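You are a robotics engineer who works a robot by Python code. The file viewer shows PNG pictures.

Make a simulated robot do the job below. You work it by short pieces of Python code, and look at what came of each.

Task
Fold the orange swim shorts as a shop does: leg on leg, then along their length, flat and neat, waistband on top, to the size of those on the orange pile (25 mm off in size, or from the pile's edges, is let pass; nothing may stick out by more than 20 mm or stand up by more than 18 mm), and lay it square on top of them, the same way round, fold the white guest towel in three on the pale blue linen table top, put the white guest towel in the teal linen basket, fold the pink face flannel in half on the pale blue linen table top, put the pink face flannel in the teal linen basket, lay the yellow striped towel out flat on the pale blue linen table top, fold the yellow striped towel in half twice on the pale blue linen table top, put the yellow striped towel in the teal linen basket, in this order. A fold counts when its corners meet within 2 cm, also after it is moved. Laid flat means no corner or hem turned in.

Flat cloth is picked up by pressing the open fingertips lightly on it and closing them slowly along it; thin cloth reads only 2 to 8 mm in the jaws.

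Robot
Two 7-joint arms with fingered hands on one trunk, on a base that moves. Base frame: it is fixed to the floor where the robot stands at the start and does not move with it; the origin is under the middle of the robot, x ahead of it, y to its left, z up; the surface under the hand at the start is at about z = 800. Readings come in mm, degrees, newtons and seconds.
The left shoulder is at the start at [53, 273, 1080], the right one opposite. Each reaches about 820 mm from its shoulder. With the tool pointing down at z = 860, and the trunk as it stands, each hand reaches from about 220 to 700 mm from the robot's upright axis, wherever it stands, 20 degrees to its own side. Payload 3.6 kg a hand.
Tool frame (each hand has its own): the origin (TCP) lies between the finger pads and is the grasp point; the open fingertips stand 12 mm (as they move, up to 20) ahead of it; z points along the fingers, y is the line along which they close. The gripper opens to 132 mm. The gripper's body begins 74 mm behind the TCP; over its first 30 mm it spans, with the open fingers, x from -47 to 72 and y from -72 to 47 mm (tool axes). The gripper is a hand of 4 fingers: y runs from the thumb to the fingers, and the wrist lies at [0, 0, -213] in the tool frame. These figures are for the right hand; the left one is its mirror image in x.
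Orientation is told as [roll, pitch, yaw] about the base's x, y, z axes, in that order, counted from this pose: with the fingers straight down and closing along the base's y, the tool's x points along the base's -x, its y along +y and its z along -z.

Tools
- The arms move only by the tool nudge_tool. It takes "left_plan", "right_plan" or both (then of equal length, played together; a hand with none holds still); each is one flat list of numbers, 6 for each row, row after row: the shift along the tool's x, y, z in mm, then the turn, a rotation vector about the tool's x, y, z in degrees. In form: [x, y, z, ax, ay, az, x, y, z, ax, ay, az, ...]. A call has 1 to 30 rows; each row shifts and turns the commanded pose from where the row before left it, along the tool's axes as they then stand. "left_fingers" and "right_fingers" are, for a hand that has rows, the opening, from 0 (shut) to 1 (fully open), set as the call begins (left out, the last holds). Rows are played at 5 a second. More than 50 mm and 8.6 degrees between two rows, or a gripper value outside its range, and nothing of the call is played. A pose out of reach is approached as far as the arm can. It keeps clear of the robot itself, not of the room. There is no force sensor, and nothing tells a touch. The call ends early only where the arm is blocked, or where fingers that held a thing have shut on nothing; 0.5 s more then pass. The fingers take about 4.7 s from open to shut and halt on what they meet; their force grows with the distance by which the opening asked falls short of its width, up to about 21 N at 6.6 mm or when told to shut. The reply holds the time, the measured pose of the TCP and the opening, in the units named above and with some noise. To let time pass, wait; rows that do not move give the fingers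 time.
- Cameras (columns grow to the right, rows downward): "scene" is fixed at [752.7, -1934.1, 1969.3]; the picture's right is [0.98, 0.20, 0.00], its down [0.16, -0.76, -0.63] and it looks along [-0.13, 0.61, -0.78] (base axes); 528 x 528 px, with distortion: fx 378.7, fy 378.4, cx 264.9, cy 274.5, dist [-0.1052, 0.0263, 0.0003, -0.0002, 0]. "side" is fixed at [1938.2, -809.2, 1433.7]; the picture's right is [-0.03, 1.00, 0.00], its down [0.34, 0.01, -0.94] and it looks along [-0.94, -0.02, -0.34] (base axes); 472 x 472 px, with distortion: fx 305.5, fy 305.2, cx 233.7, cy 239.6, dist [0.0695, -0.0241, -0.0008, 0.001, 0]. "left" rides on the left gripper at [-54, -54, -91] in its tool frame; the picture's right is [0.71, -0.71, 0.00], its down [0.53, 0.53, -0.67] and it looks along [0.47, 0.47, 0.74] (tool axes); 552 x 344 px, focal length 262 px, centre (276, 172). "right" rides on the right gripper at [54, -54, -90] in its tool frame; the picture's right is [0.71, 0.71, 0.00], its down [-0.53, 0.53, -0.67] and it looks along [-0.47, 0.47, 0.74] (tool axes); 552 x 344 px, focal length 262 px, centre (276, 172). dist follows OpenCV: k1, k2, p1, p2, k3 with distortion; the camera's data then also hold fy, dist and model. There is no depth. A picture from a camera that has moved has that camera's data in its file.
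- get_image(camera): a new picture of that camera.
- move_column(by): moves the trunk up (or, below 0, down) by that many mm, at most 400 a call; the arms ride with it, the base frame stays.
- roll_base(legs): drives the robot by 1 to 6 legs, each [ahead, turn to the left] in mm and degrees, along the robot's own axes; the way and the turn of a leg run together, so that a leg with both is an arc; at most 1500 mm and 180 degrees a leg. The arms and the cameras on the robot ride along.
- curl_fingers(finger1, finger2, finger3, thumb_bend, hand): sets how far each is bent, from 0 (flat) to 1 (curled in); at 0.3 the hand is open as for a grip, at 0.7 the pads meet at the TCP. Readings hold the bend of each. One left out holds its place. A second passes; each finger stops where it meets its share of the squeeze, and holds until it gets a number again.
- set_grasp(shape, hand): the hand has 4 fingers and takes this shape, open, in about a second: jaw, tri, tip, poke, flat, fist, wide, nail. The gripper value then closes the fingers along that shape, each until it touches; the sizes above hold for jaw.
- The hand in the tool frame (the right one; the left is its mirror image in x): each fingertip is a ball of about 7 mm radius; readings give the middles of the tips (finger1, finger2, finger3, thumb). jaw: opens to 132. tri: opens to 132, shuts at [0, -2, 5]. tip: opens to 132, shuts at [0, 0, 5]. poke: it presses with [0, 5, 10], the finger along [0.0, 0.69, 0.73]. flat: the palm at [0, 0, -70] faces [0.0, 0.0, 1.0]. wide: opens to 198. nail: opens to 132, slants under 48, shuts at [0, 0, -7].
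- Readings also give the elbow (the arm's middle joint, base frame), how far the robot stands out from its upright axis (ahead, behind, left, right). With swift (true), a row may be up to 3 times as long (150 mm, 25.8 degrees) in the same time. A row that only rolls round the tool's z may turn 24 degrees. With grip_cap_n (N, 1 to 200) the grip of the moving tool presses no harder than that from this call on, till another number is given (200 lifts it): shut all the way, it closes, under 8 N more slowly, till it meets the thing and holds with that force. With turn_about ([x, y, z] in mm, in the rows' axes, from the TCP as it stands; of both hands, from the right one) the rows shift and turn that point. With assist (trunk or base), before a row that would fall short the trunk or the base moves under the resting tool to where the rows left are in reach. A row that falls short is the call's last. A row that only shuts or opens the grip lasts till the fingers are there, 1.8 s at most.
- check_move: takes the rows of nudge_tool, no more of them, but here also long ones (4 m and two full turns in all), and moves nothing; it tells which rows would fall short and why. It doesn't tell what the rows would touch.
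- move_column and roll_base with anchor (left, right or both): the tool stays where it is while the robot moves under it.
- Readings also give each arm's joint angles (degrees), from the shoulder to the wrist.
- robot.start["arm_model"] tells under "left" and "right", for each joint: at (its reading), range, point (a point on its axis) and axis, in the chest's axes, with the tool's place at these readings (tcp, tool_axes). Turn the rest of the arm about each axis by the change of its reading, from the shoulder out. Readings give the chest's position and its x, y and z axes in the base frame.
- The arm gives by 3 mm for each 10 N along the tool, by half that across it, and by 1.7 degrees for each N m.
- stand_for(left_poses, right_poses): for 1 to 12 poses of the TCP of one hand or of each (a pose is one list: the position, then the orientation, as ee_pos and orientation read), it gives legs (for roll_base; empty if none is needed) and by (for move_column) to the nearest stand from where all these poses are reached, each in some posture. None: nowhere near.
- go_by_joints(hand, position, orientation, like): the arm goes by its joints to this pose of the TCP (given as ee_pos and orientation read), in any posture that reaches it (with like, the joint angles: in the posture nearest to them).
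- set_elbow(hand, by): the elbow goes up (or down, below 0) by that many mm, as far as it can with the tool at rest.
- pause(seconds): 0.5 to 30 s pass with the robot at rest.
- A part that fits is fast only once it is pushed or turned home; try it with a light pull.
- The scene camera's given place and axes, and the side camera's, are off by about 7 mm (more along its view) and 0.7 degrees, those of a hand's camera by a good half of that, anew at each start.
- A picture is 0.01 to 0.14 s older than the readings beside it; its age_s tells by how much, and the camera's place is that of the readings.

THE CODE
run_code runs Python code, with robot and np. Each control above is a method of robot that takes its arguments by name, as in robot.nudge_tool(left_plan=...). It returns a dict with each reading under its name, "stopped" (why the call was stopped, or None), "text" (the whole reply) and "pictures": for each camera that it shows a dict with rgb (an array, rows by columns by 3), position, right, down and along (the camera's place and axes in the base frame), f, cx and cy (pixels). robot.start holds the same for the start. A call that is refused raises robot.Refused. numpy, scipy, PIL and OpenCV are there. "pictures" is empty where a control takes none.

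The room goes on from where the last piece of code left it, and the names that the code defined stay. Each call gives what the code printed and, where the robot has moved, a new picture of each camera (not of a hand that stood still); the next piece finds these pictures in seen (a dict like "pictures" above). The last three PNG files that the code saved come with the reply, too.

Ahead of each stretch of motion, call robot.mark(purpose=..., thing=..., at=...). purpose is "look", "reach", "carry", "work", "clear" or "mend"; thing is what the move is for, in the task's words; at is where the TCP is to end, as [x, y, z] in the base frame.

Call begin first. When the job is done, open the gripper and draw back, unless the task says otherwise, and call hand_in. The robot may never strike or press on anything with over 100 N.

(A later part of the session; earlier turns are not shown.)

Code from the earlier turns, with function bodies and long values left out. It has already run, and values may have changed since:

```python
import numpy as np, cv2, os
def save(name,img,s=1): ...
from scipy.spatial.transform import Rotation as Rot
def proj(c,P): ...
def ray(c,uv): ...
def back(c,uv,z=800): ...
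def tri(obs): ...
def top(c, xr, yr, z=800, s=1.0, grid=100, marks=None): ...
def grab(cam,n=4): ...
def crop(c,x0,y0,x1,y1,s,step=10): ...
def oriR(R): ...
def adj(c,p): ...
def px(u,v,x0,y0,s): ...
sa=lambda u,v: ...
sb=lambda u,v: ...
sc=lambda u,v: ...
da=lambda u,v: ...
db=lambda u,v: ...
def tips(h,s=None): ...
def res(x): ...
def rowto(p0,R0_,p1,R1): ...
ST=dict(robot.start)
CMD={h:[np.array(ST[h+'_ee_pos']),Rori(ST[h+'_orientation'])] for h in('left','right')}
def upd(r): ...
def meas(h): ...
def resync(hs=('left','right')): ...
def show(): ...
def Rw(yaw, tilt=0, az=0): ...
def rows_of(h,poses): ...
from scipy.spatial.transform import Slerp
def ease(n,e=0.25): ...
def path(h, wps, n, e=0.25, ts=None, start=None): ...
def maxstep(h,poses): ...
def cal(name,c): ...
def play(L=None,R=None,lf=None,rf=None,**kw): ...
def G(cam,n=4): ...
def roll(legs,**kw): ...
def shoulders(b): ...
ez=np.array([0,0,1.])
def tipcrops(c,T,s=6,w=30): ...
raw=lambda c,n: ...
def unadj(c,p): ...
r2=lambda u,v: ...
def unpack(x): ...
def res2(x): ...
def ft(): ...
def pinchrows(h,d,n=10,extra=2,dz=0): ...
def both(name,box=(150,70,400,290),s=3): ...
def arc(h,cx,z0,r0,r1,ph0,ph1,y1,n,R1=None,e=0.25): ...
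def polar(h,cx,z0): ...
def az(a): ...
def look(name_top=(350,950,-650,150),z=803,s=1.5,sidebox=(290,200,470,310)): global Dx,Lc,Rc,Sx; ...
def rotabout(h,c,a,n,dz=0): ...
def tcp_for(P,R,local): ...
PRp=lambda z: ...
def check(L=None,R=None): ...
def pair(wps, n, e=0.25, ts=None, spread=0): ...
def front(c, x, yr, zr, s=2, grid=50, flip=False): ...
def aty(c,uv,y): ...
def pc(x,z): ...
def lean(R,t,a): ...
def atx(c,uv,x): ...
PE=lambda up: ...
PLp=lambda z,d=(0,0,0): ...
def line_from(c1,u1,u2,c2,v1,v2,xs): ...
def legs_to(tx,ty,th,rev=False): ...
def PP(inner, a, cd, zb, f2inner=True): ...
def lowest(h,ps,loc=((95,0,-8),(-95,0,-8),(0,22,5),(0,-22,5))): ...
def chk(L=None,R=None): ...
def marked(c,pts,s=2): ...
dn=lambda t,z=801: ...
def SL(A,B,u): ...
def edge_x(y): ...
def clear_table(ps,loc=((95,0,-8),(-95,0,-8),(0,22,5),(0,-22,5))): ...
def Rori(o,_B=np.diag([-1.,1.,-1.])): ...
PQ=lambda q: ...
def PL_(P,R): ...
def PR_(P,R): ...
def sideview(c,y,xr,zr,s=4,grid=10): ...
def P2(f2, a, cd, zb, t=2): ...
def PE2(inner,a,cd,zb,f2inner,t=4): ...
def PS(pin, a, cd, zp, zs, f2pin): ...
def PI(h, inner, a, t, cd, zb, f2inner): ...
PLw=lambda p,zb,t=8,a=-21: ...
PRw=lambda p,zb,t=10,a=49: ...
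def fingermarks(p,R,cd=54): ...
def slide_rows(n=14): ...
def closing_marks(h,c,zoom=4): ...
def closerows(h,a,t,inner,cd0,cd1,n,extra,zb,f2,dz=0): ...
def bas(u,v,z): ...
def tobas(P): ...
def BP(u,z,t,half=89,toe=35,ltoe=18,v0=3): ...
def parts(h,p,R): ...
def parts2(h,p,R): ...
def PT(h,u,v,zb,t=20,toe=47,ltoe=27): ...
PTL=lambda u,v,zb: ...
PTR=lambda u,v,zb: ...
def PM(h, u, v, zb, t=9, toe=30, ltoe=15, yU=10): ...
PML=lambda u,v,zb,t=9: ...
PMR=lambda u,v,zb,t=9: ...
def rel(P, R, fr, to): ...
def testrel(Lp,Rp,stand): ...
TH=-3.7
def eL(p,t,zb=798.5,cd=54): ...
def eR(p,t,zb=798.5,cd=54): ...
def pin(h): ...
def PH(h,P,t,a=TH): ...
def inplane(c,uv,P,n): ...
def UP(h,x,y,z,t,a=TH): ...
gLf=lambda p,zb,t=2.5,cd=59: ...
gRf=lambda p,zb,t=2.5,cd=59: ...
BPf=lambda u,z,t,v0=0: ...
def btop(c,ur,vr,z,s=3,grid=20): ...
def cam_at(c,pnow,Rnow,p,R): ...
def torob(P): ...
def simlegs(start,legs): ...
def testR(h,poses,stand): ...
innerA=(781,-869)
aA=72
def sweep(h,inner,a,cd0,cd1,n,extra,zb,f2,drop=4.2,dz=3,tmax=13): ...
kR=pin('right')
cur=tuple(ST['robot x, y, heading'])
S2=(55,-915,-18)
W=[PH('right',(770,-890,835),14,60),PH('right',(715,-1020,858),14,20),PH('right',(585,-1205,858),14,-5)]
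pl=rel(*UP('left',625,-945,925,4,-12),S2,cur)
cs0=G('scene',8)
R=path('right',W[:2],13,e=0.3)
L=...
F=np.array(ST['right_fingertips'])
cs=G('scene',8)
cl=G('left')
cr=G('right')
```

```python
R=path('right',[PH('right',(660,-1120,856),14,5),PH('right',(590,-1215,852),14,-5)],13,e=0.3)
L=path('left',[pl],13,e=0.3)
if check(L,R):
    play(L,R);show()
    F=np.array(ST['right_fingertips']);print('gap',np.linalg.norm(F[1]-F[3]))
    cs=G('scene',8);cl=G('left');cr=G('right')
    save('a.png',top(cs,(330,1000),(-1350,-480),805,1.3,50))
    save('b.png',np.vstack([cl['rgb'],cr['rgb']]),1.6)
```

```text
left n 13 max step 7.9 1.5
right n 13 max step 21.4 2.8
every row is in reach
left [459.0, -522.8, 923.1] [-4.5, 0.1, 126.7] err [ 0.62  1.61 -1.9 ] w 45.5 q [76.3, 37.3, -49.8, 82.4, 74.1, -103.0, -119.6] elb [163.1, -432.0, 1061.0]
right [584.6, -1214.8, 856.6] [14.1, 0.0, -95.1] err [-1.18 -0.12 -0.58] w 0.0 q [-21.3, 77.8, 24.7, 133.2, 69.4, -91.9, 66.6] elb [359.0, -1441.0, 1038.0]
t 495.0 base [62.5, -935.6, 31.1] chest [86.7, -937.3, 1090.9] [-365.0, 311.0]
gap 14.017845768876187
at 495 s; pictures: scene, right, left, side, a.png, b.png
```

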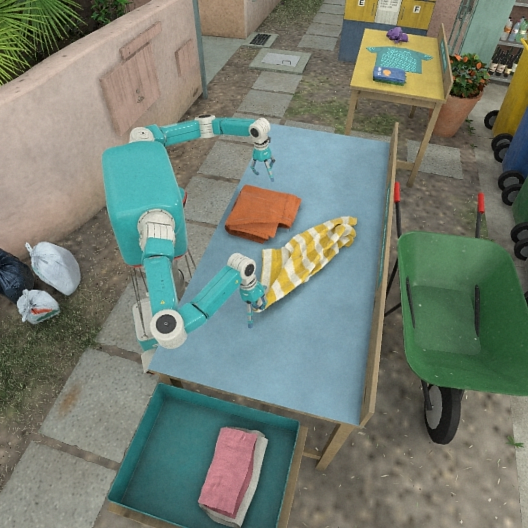

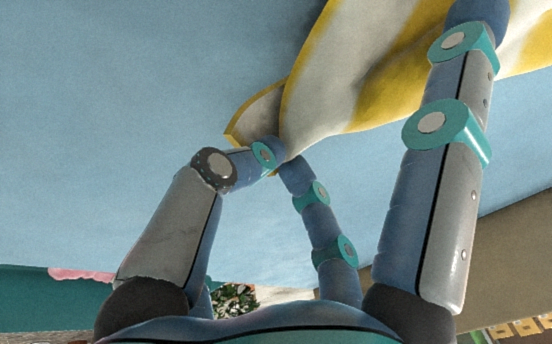

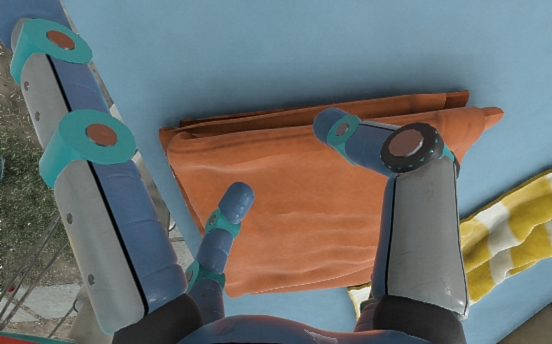

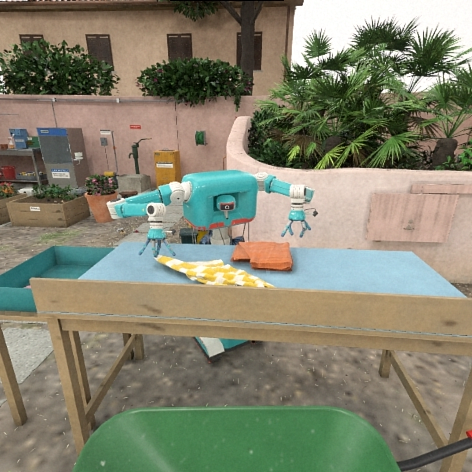

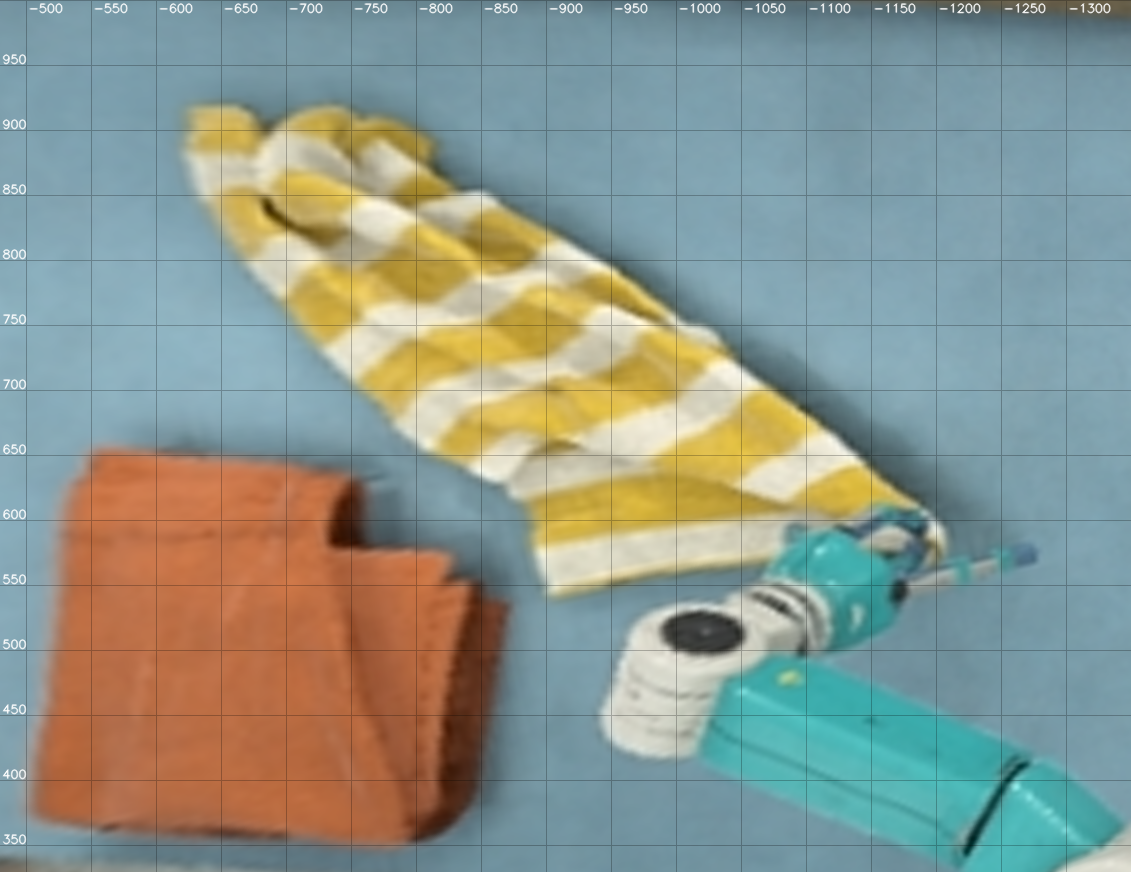

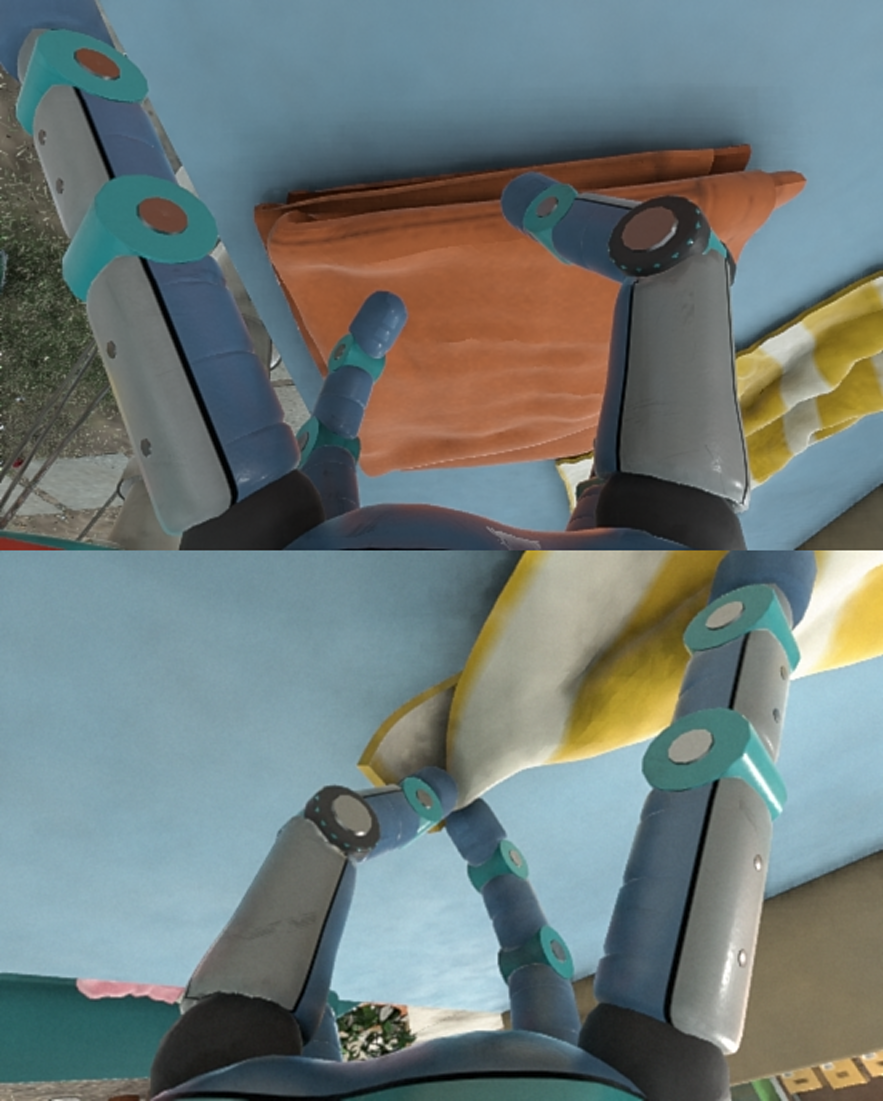

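```python
robot.mark(purpose='reach',thing='yellow striped towel',at=[545.,-1035.,812.])
roll([[0,-41]],anchor='right');show()
F=np.array(ST['right_fingertips']);print('gap',np.linalg.norm(F[1]-F[3]))
cs=G('scene',8);cl=G('left');cr=G('right')
save('a.png',top(cs,(330,1000),(-1350,-480),805,1.3,50))
save('b.png',np.vstack([cl['rgb'],cr['rgb']]),1.6)
```

```text
left [630.1, -887.3, 922.6] [-4.2, 0.4, 85.9] err [0. 0. 0.] w 45.5 q [77.2, 36.0, -49.2, 87.7, 74.2, -105.6, -113.1] elb [469.0, -625.0, 1062.9]
right [580.6, -1216.7, 857.1] [14.0, -0.1, -95.8] err [0. 0. 0.] w 0.0 q [59.1, 39.3, -39.9, 98.4, 55.8, -101.1, 49.7] elb [292.0, -1388.1, 984.9]
t 502.1 base [62.3, -927.1, -10.4] chest [106.2, -933.9, 1090.5] [-365.0, 311.0]
gap 14.017845768876187
at 502 s; pictures: scene, right, left, side, a.png, b.png
```

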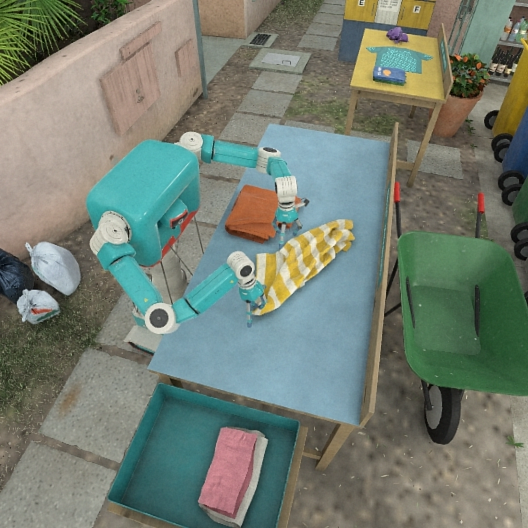

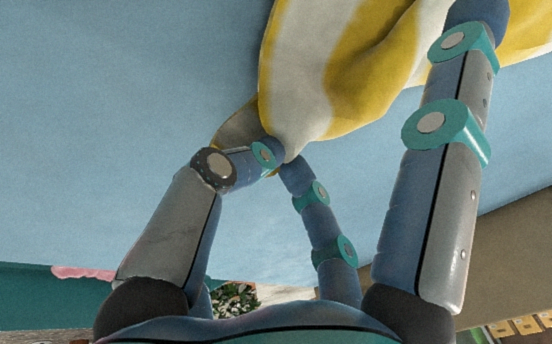

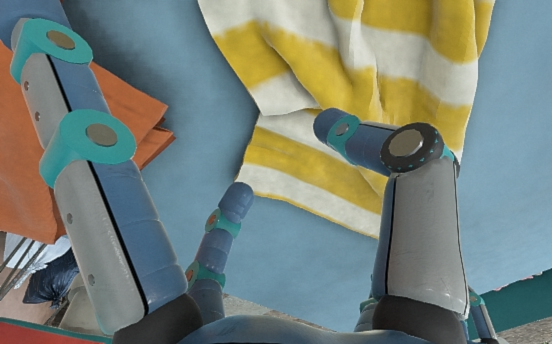

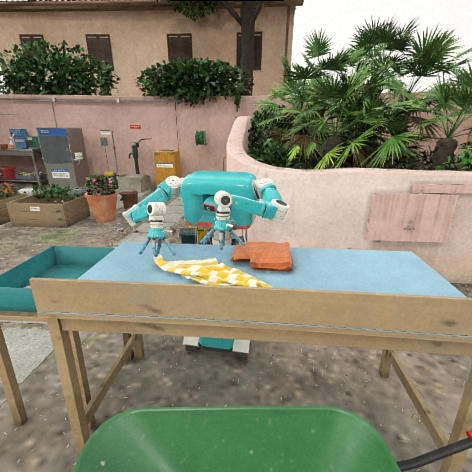

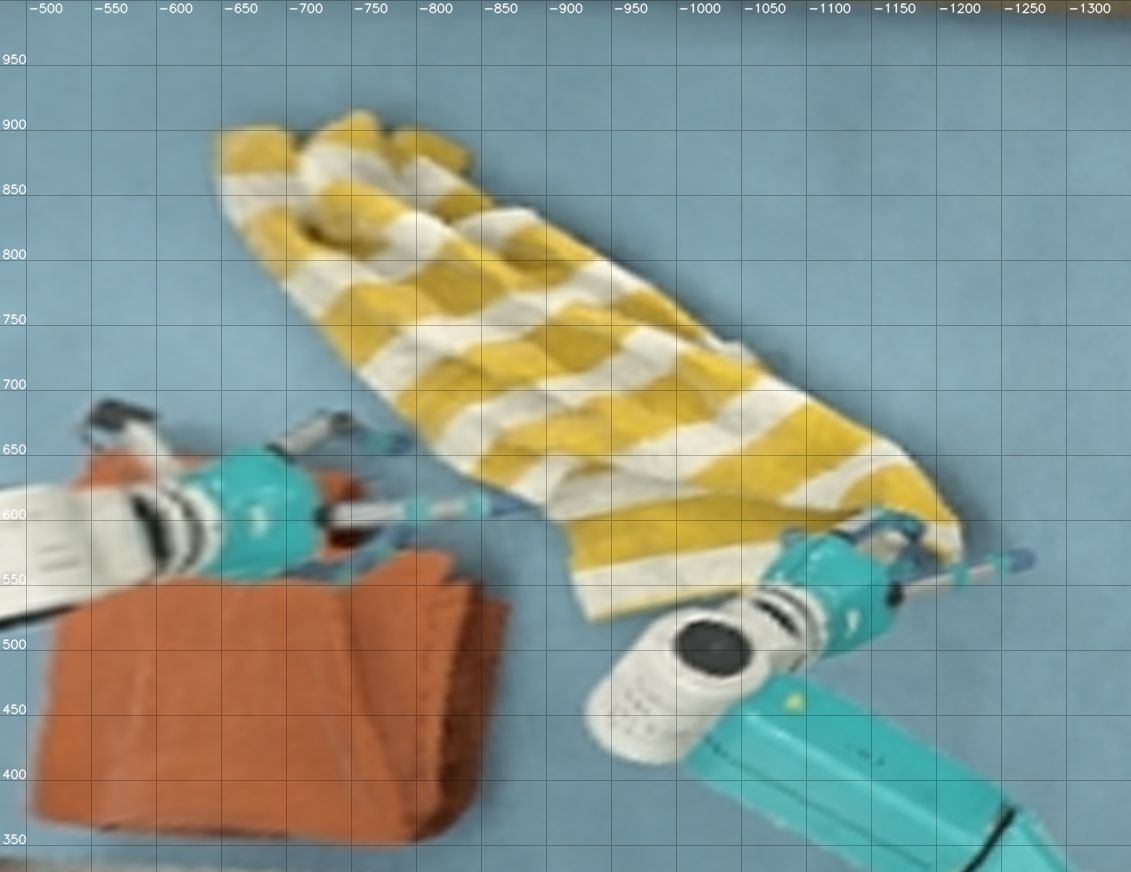

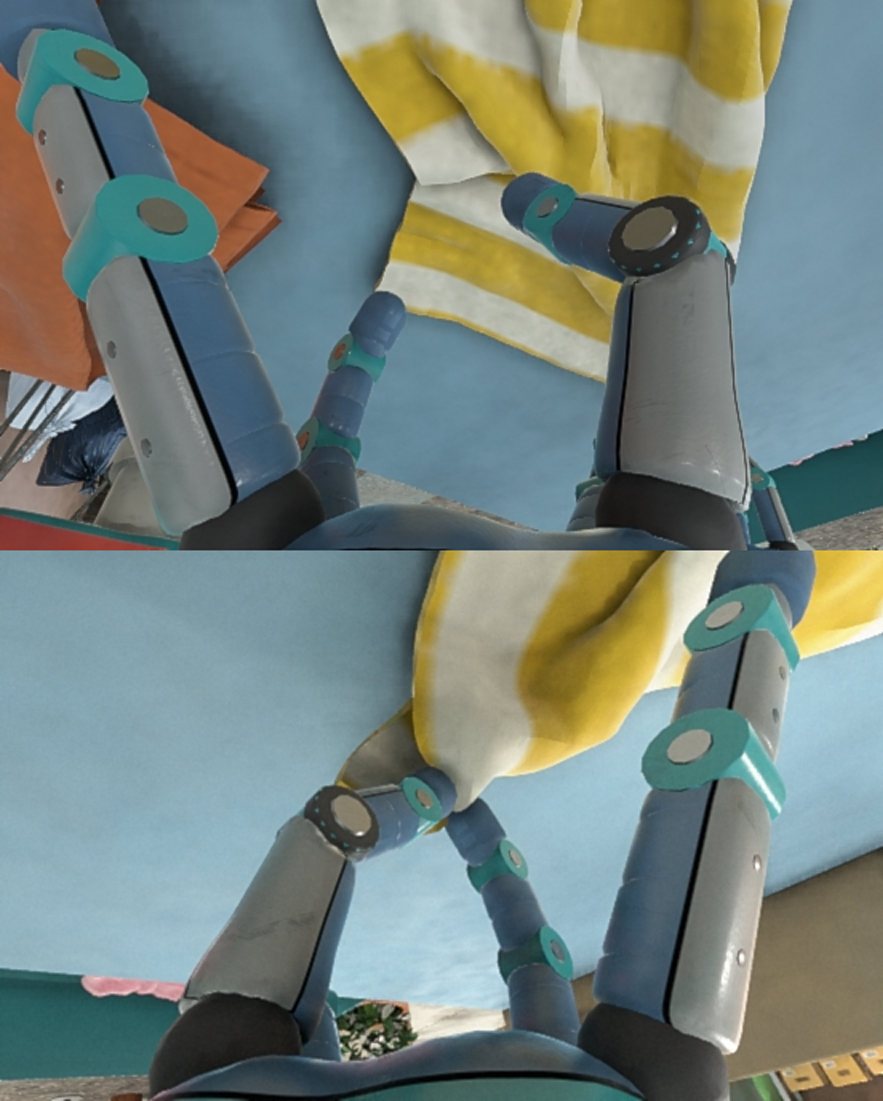

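```python
R=path('right',[PH('right',(580,-1300,848),16,-3)],11,e=0.3)
hov=PI('left',(552,-1022),6,3,59,840,False)
L=path('left',[(hov[0]+np.array([15,25,45]),hov[1]),hov],11,e=0.3)
if check(L,R):
    play(L,R);show()
    F=np.array(ST['right_fingertips']);print('gap',np.linalg.norm(F[1]-F[3]))
    cs=G('scene',8);cl=G('left',6);cr=G('right')
    save('a.png',np.hstack([top(cs,(440,660),(-1150,-900),803,2.5,20),top(cl,(440,660),(-1150,-900),803,2.5,20)]))
    save('b.png',np.vstack([cl['rgb'],cr['rgb']]),1.6)
```

```text
left n 11 max step 25.4 1.5
right n 11 max step 9.0 0.4
every row is in reach
left [523.3, -1025.8, 850.7] [-3.3, 0.2, 95.9] err [ 0.86 -0.69  0.25] w 45.5 q [78.4, 15.2, -60.5, 85.9, 69.0, -100.6, -83.6] elb [456.1, -735.2, 1030.1]
right [575.9, -1301.6, 852.6] [15.9, -0.2, -93.2] err [ 0.3  -1.78 -0.43] w 0.0 q [52.9, 49.6, -35.1, 98.9, 58.7, -94.9, 37.8] elb [247.0, -1436.0, 989.9]
t 505.3 base [62.3, -927.1, -10.4] chest [106.2, -933.9, 1090.9] [-365.0, 311.0]
gap 14.017845768876187
at 505 s; pictures: scene, right, left, side, a.png, b.png
```

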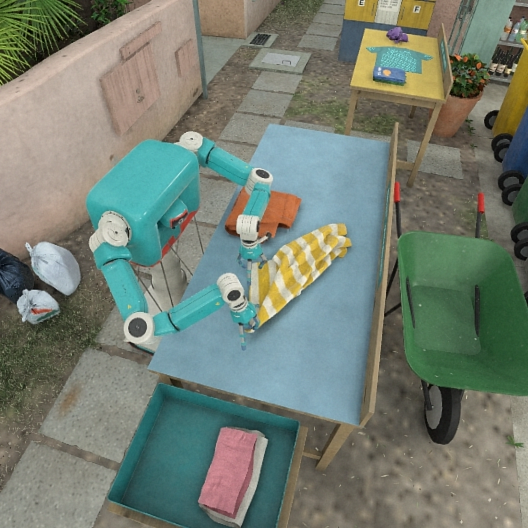

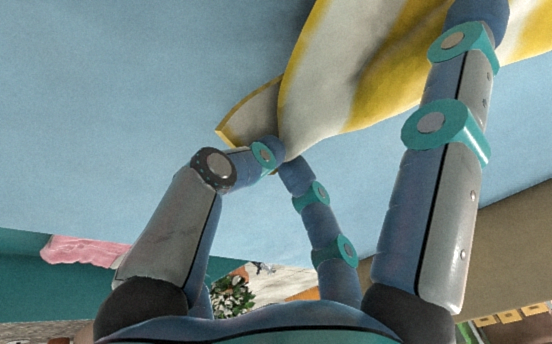

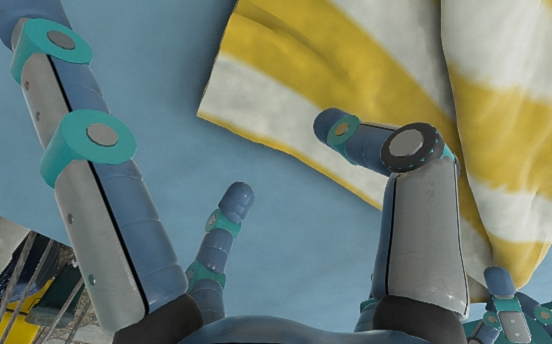

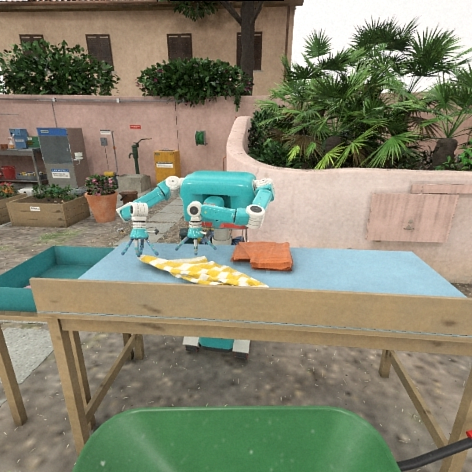

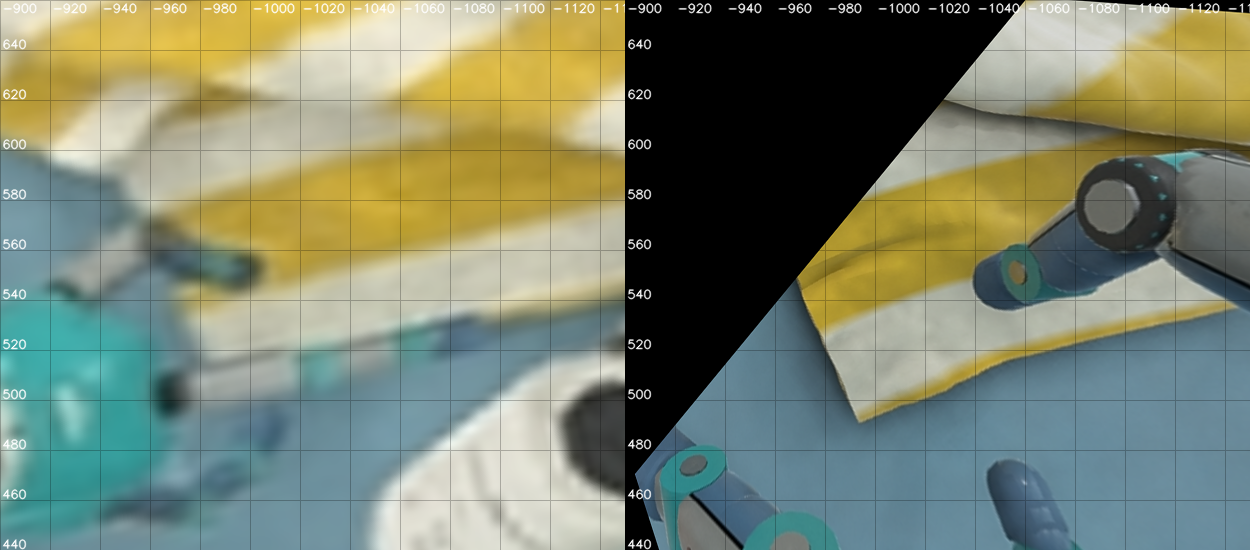

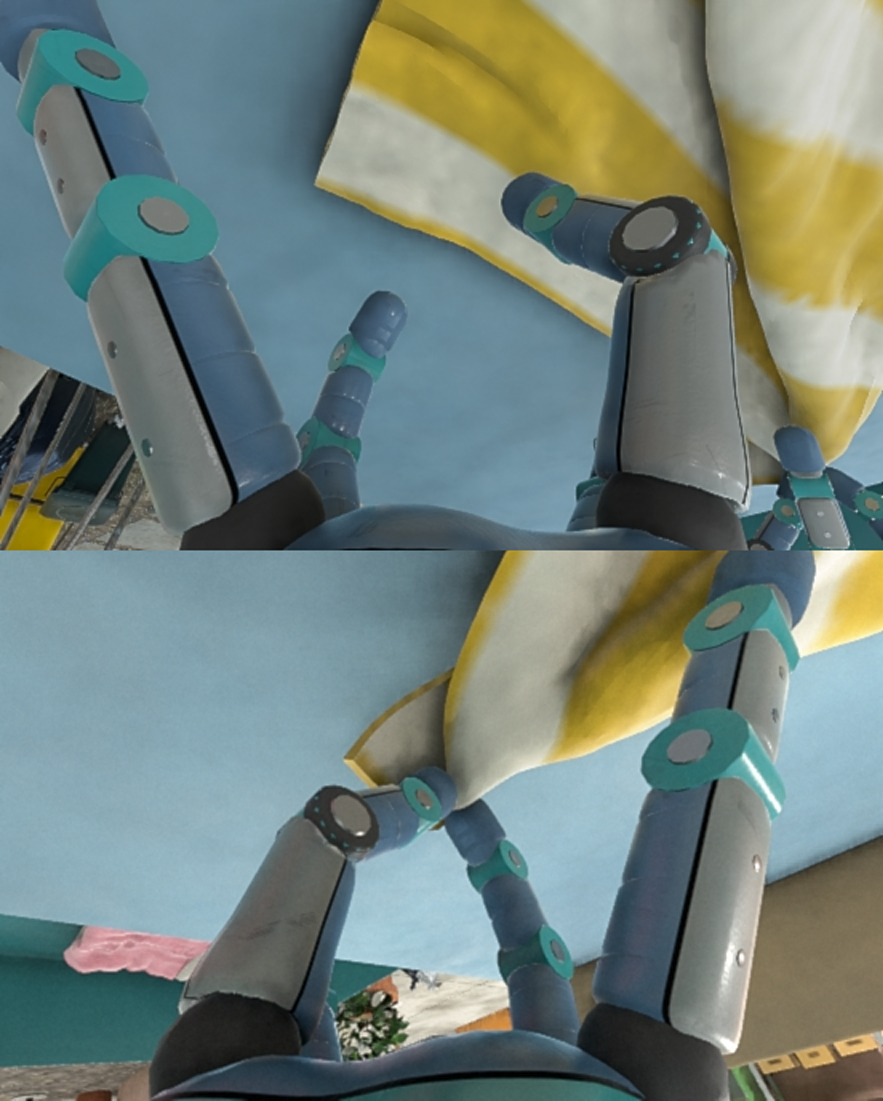

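```python
innerB=(536,-1016);aB=17
pg=PI('left',innerB,aB,3.5,59,800.5,False)
L=path('left',[(pg[0]+ez*14,pg[1]),pg],8,e=0.35)
if check(L,None):
    play(L,None);show();print(ST['left_fingertips'],ST['left_bend']);print(tips('left',ST).round(1))
    cl=G('left',6)
    save('a.png',crop(cl,150,60,420,290,4,20))
```

```text
left n 8 max step 8.2 2.1
every row is in reach
left [508.4, -1026.1, 812.7] [-3.7, -0.1, 106.8] err [ 0.85 -1.4   2.01] w 45.6 q [74.4, 13.3, -62.9, 86.4, 64.7, -99.5, -71.5] elb [448.1, -737.0, 1003.9]
right [575.6, -1301.6, 852.8] [15.9, -0.2, -93.2] err [ 0.   -1.78 -0.23] w 0.0 q [52.9, 49.7, -35.1, 98.9, 58.7, -94.9, 37.8] elb [247.0, -1436.0, 989.9]
t 507.2 base [62.3, -927.1, -10.4] chest [106.0, -933.8, 1091.0] [-365.0, 311.0]
[[-96.7, 0.1, -9.6], [-0.1, 29.0, 4.9], [95.4, -0.1, -8.7], [1.0, -29.0, 5.1]] [0.05, 0.57, 0.06, 0.56]
[[  479.8  -933.8   822.4]
 [  481.  -1034.3   805.9]
 [  535.5 -1117.6   821.2]
 [  536.7 -1018.6   809.5]]
at 507 s; pictures: scene, left, side, a.png
```

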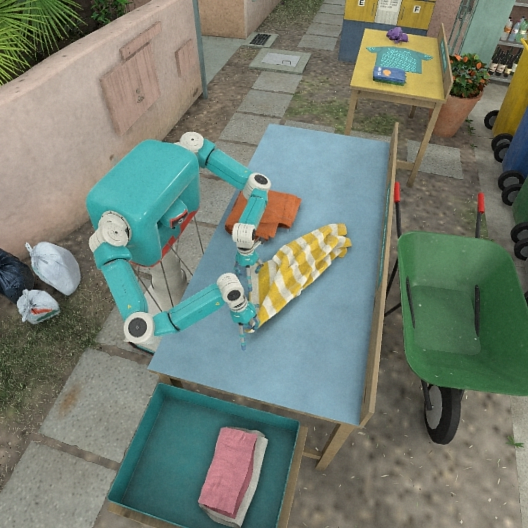

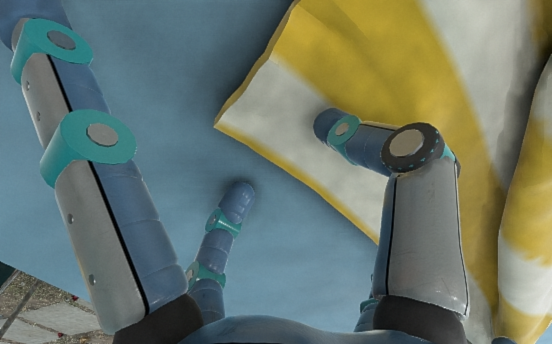

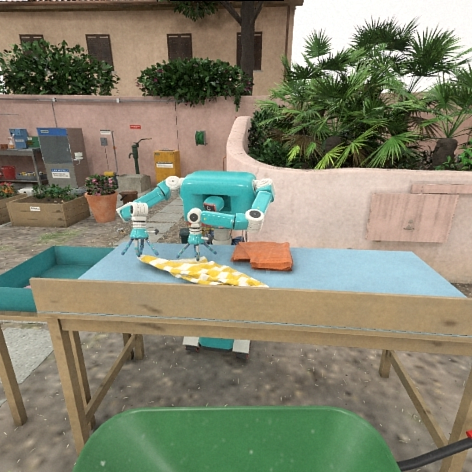

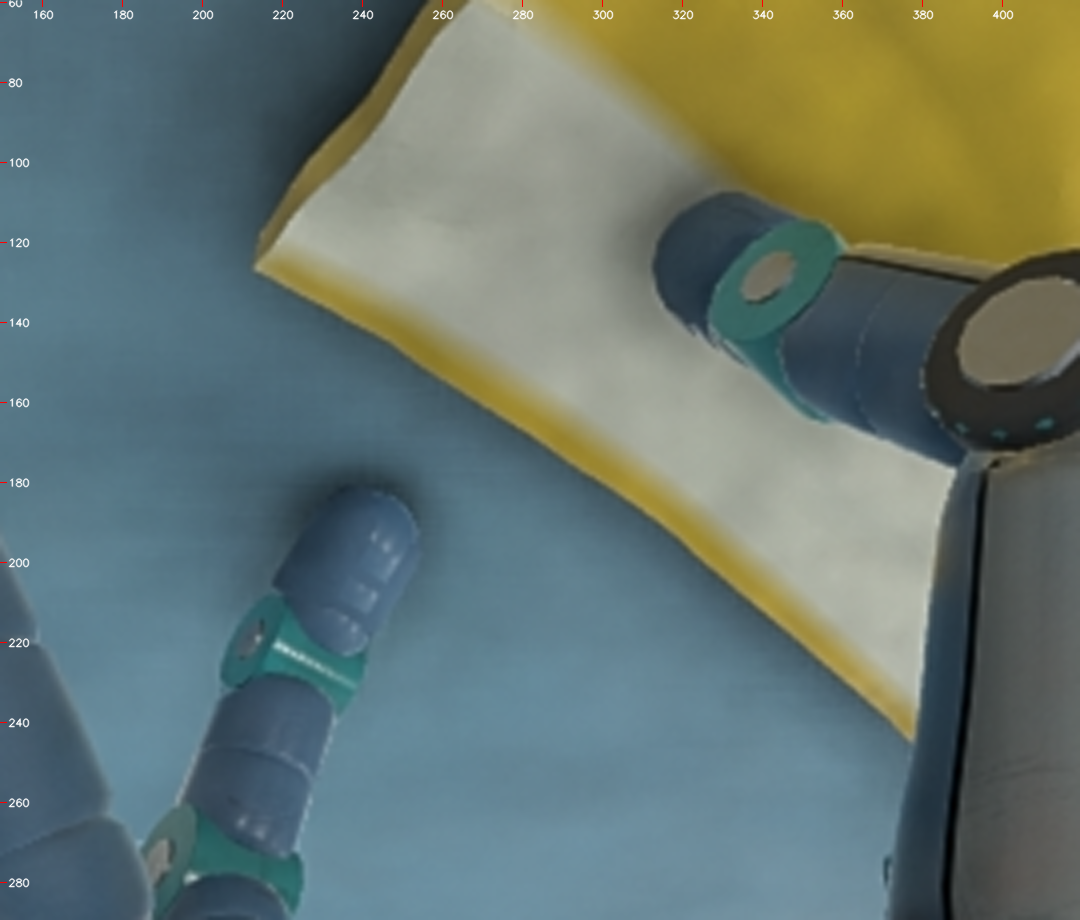

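```python
L=sweep('left',innerB,aB,59,19,7,3,801,False)
play(L,None,lf=0);show();print(ST['left_fingertips'],ST['left_bend']);print(tips('left',ST).round(1))
def gap(h):
    F=np.array(ST[h+'_fingertips']);return round(float(np.linalg.norm(F[1]-F[3])),1)
print('gap',gap('left'),gap('right'))
cl=G('left',6)
save('a.png',crop(cl,150,60,420,290,4,20))
```

```text
left [527.0, -1020.0, 815.6] [-12.6, 0.1, 107.2] err [ 0.92 -0.97  1.82] w 0.0 q [76.3, 13.8, -66.3, 88.2, 58.8, -100.4, -68.9] elb [451.0, -738.8, 1014.1]
right [575.7, -1301.6, 852.7] [15.8, -0.2, -93.2] err [ 0.1  -1.78 -0.33] w 0.0 q [52.9, 49.6, -35.1, 98.9, 58.7, -94.9, 37.8] elb [247.0, -1436.0, 989.9]
t 509.7 base [62.3, -927.1, -10.4] chest [106.0, -933.8, 1090.9] [-365.0, 311.0]
[[-91.8, -1.0, -4.8], [0.7, 10.1, 7.3], [92.0, 0.8, -6.2], [-0.6, -3.8, 7.1]] [0.1, 0.67, 0.1, 0.7]
[[  499.8  -932.3   820.3]
 [  519.3 -1023.1   806.3]
 [  552.2 -1108.5   821.6]
 [  531.8 -1017.9   809.5]]
gap 14.0 14.0
at 510 s; pictures: scene, left, side, a.png
```

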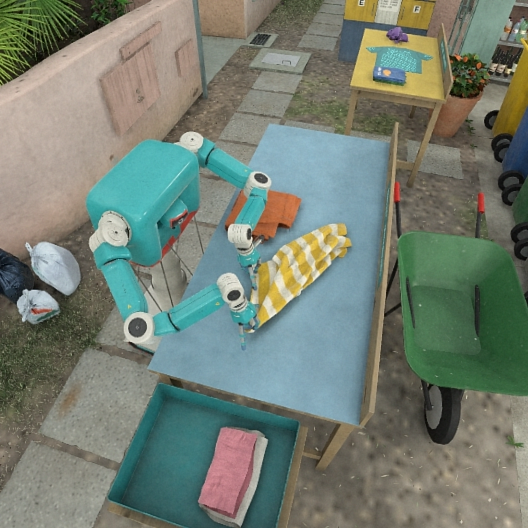

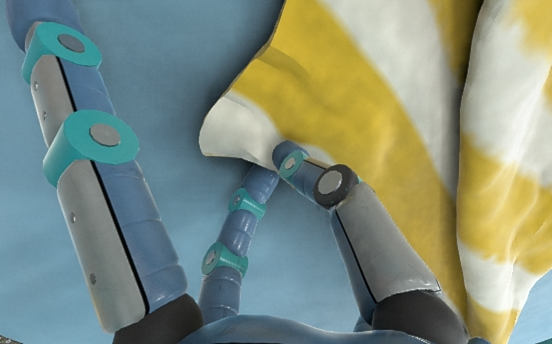

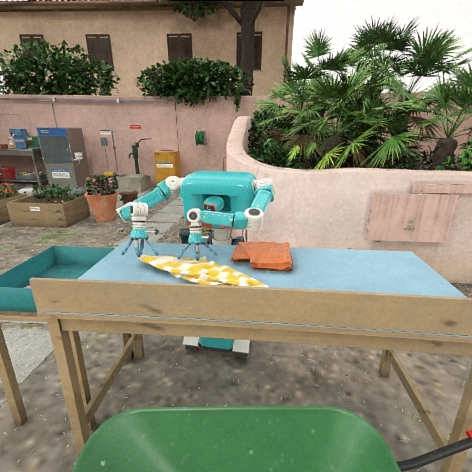

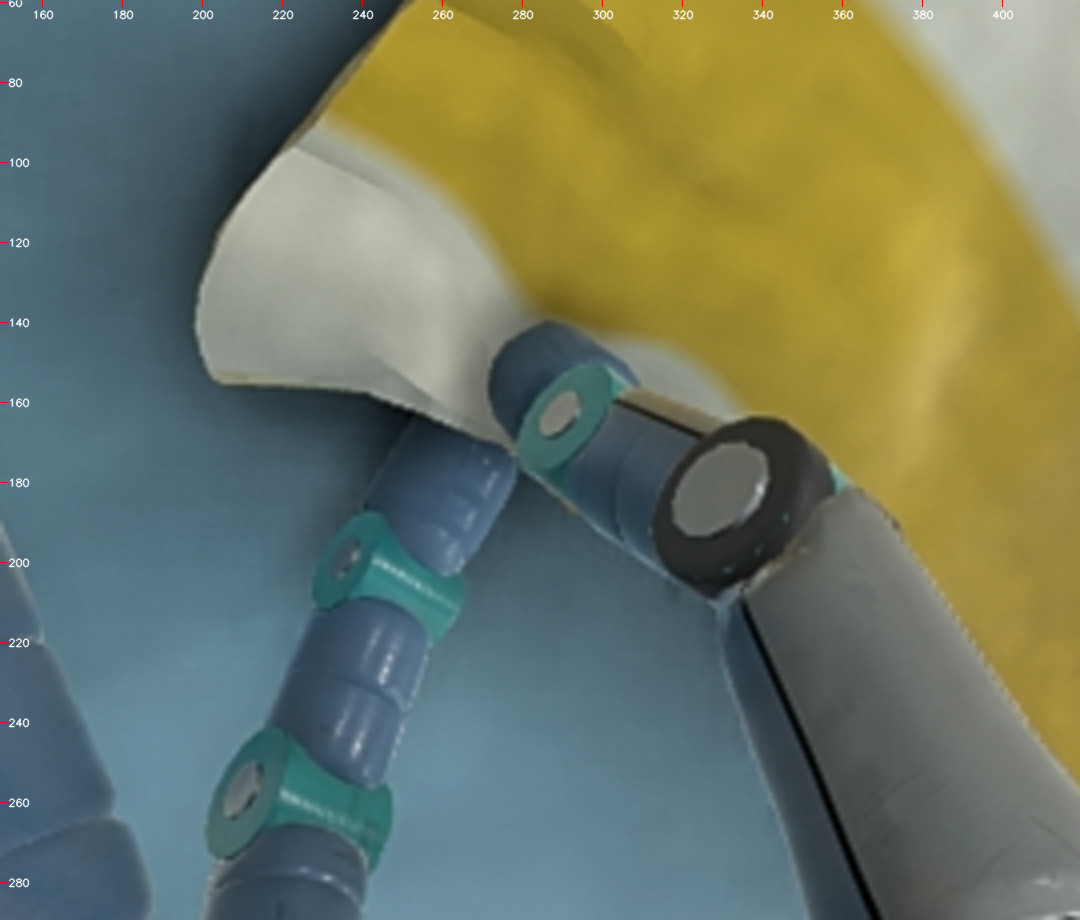

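```python
kL=pin('left');kR=pin('right');print(kL,kR)
def pc(h):p,R=CMD[h];return p+R@(kL if h=='left' else kR)
print(pc('left'),pc('right'),np.linalg.norm(pc('left')-pc('right')))
def YP(cx,cy,z,t,a=TH,half=139,toe=0):
    c=np.array([cx,cy,z],float);d=az(a+90)*half
    return PH('left',c+d,t,a-toe),PH('right',c-d,t,a+toe)
W=[YP(560,-1158,880,22,6,140),YP(600,-1140,1010,36,0),YP(680,-1120,1150,48,-4)]
L=path('left',[w[0] for w in W],20,e=0.3,ts=[5,11,20]);R=path('right',[w[1] for w in W],20,e=0.3,ts=[5,11,20])
print([round(float(np.linalg.norm((a[0]+a[1]@kL)-(b[0]+b[1]@kR)))) for a,b in zip(L,R)])
ok=check(L,R)
if ok:
    robot.mark(purpose='work',thing='yellow striped towel',at=[680.,-1260.,1450.])
    play(L,R);show();print('gap',gap('left'),gap('right'))
    cs=G('scene',4);cd_=G('side',4)
    save('a.png',crop(cs,180,150,400,370,4,20));save('b.png',crop(cd_,100,130,320,300,4,20))
```

```text
[0.05 3.15 7.2 ] [0.05 3.1  5.35]
[  524.68 -1019.51   806.06] [  580.05 -1300.     848.74] 289.0705772523828
[288, 287, 285, 283, 281, 280, 279, 278, 278, 278, 278, 278, 278, 278, 278, 278, 278, 278, 278, 278]
left n 20 max step 30.8 3.4
right n 20 max step 31.4 3.0
every row is in reach
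left [686.3, -981.8, 1157.8] [-48.1, 0.1, 86.0] err [-0.16 -0.74  0.64] w 0.0 q [106.5, 32.0, -58.0, 83.8, 55.0, -98.7, -107.3] elb [456.0, -693.8, 1211.1]
right [663.5, -1260.1, 1151.0] [48.1, -0.2, -93.9] err [-0.76 -1.81 -0.28] w 0.0 q [81.4, 47.2, -28.1, 94.4, 51.4, -96.7, 39.3] elb [312.0, -1397.2, 1116.1]
t 514.9 base [62.3, -927.1, -10.4] chest [106.3, -933.9, 1090.9] [-365.0, 311.0]
gap 14.0 13.8
at 515 s; pictures: scene, right, left, side, a.png, b.png
```

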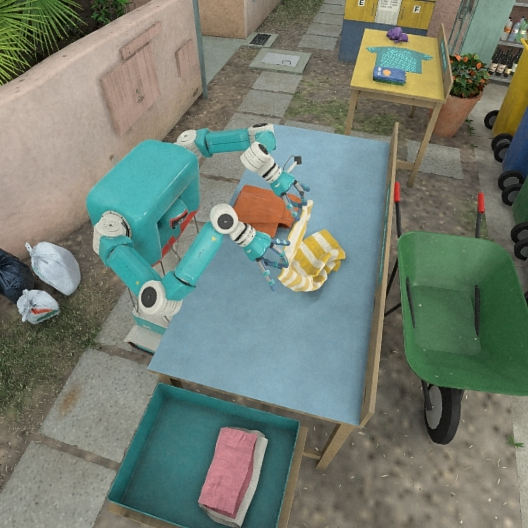

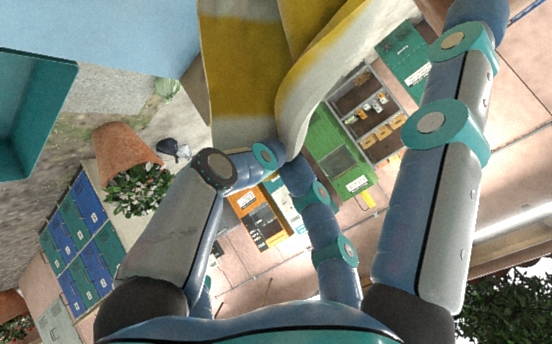

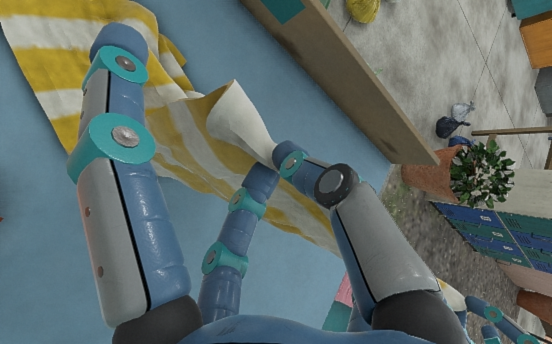

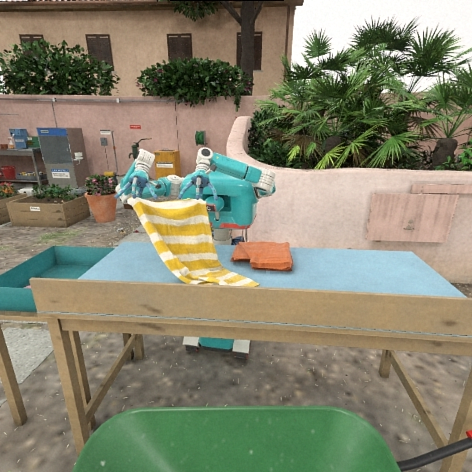

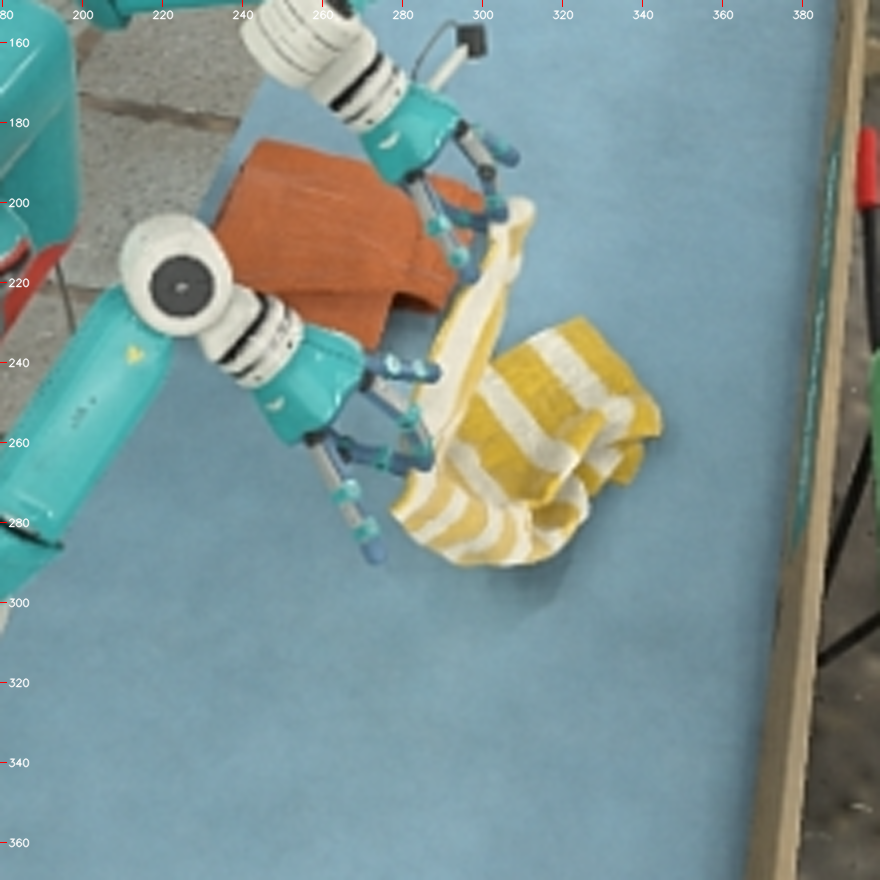

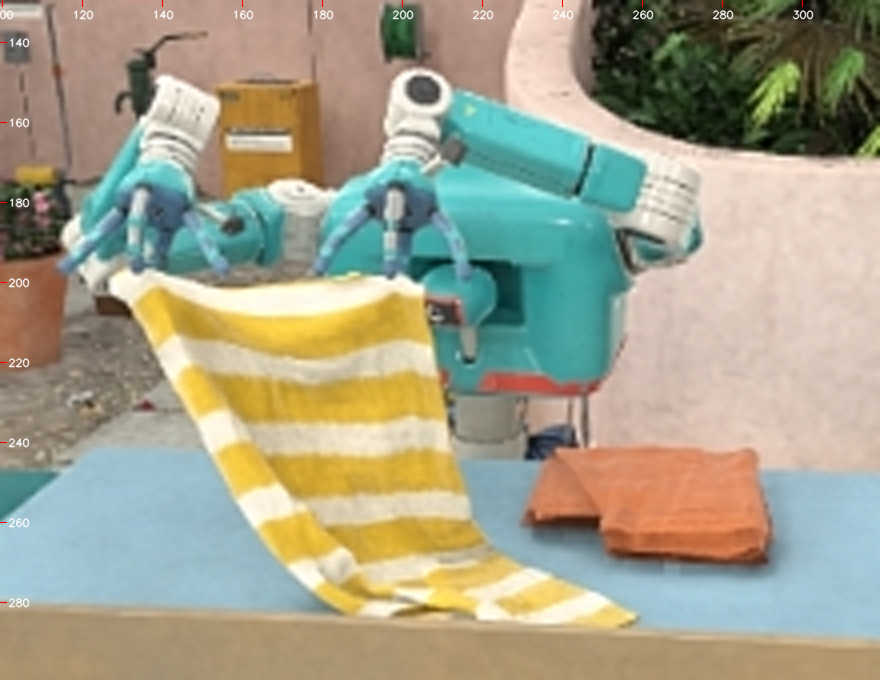

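```python
upd(robot.move_column(by=285));resync();show();print('gap',gap('left'),gap('right'))
cs=G('scene',2);cd_=G('side',2)
save('a.png',crop(cs,180,100,400,370,3.5,20));save('b.png',crop(cd_,80,60,320,300,4,20))
```

```text
left [686.6, -981.5, 1442.1] [-48.1, -0.1, 86.0] err [0. 0. 0.] w 0.0 q [101.2, 29.1, -53.6, 82.6, 51.2, -100.9, -110.1] elb [447.2, -697.9, 1481.1]
right [663.7, -1260.1, 1435.8] [47.9, -0.1, -94.1] err [0. 0. 0.] w 0.0 q [76.2, 39.5, -20.1, 92.9, 44.0, -102.1, 33.9] elb [315.1, -1373.0, 1377.0]
t 519.2 base [62.3, -927.1, -10.4] chest [103.9, -933.7, 1372.9] [-650.0, 26.0]
gap 14.0 12.4
at 520 s; pictures: scene, right, left, side, a.png, b.png
```

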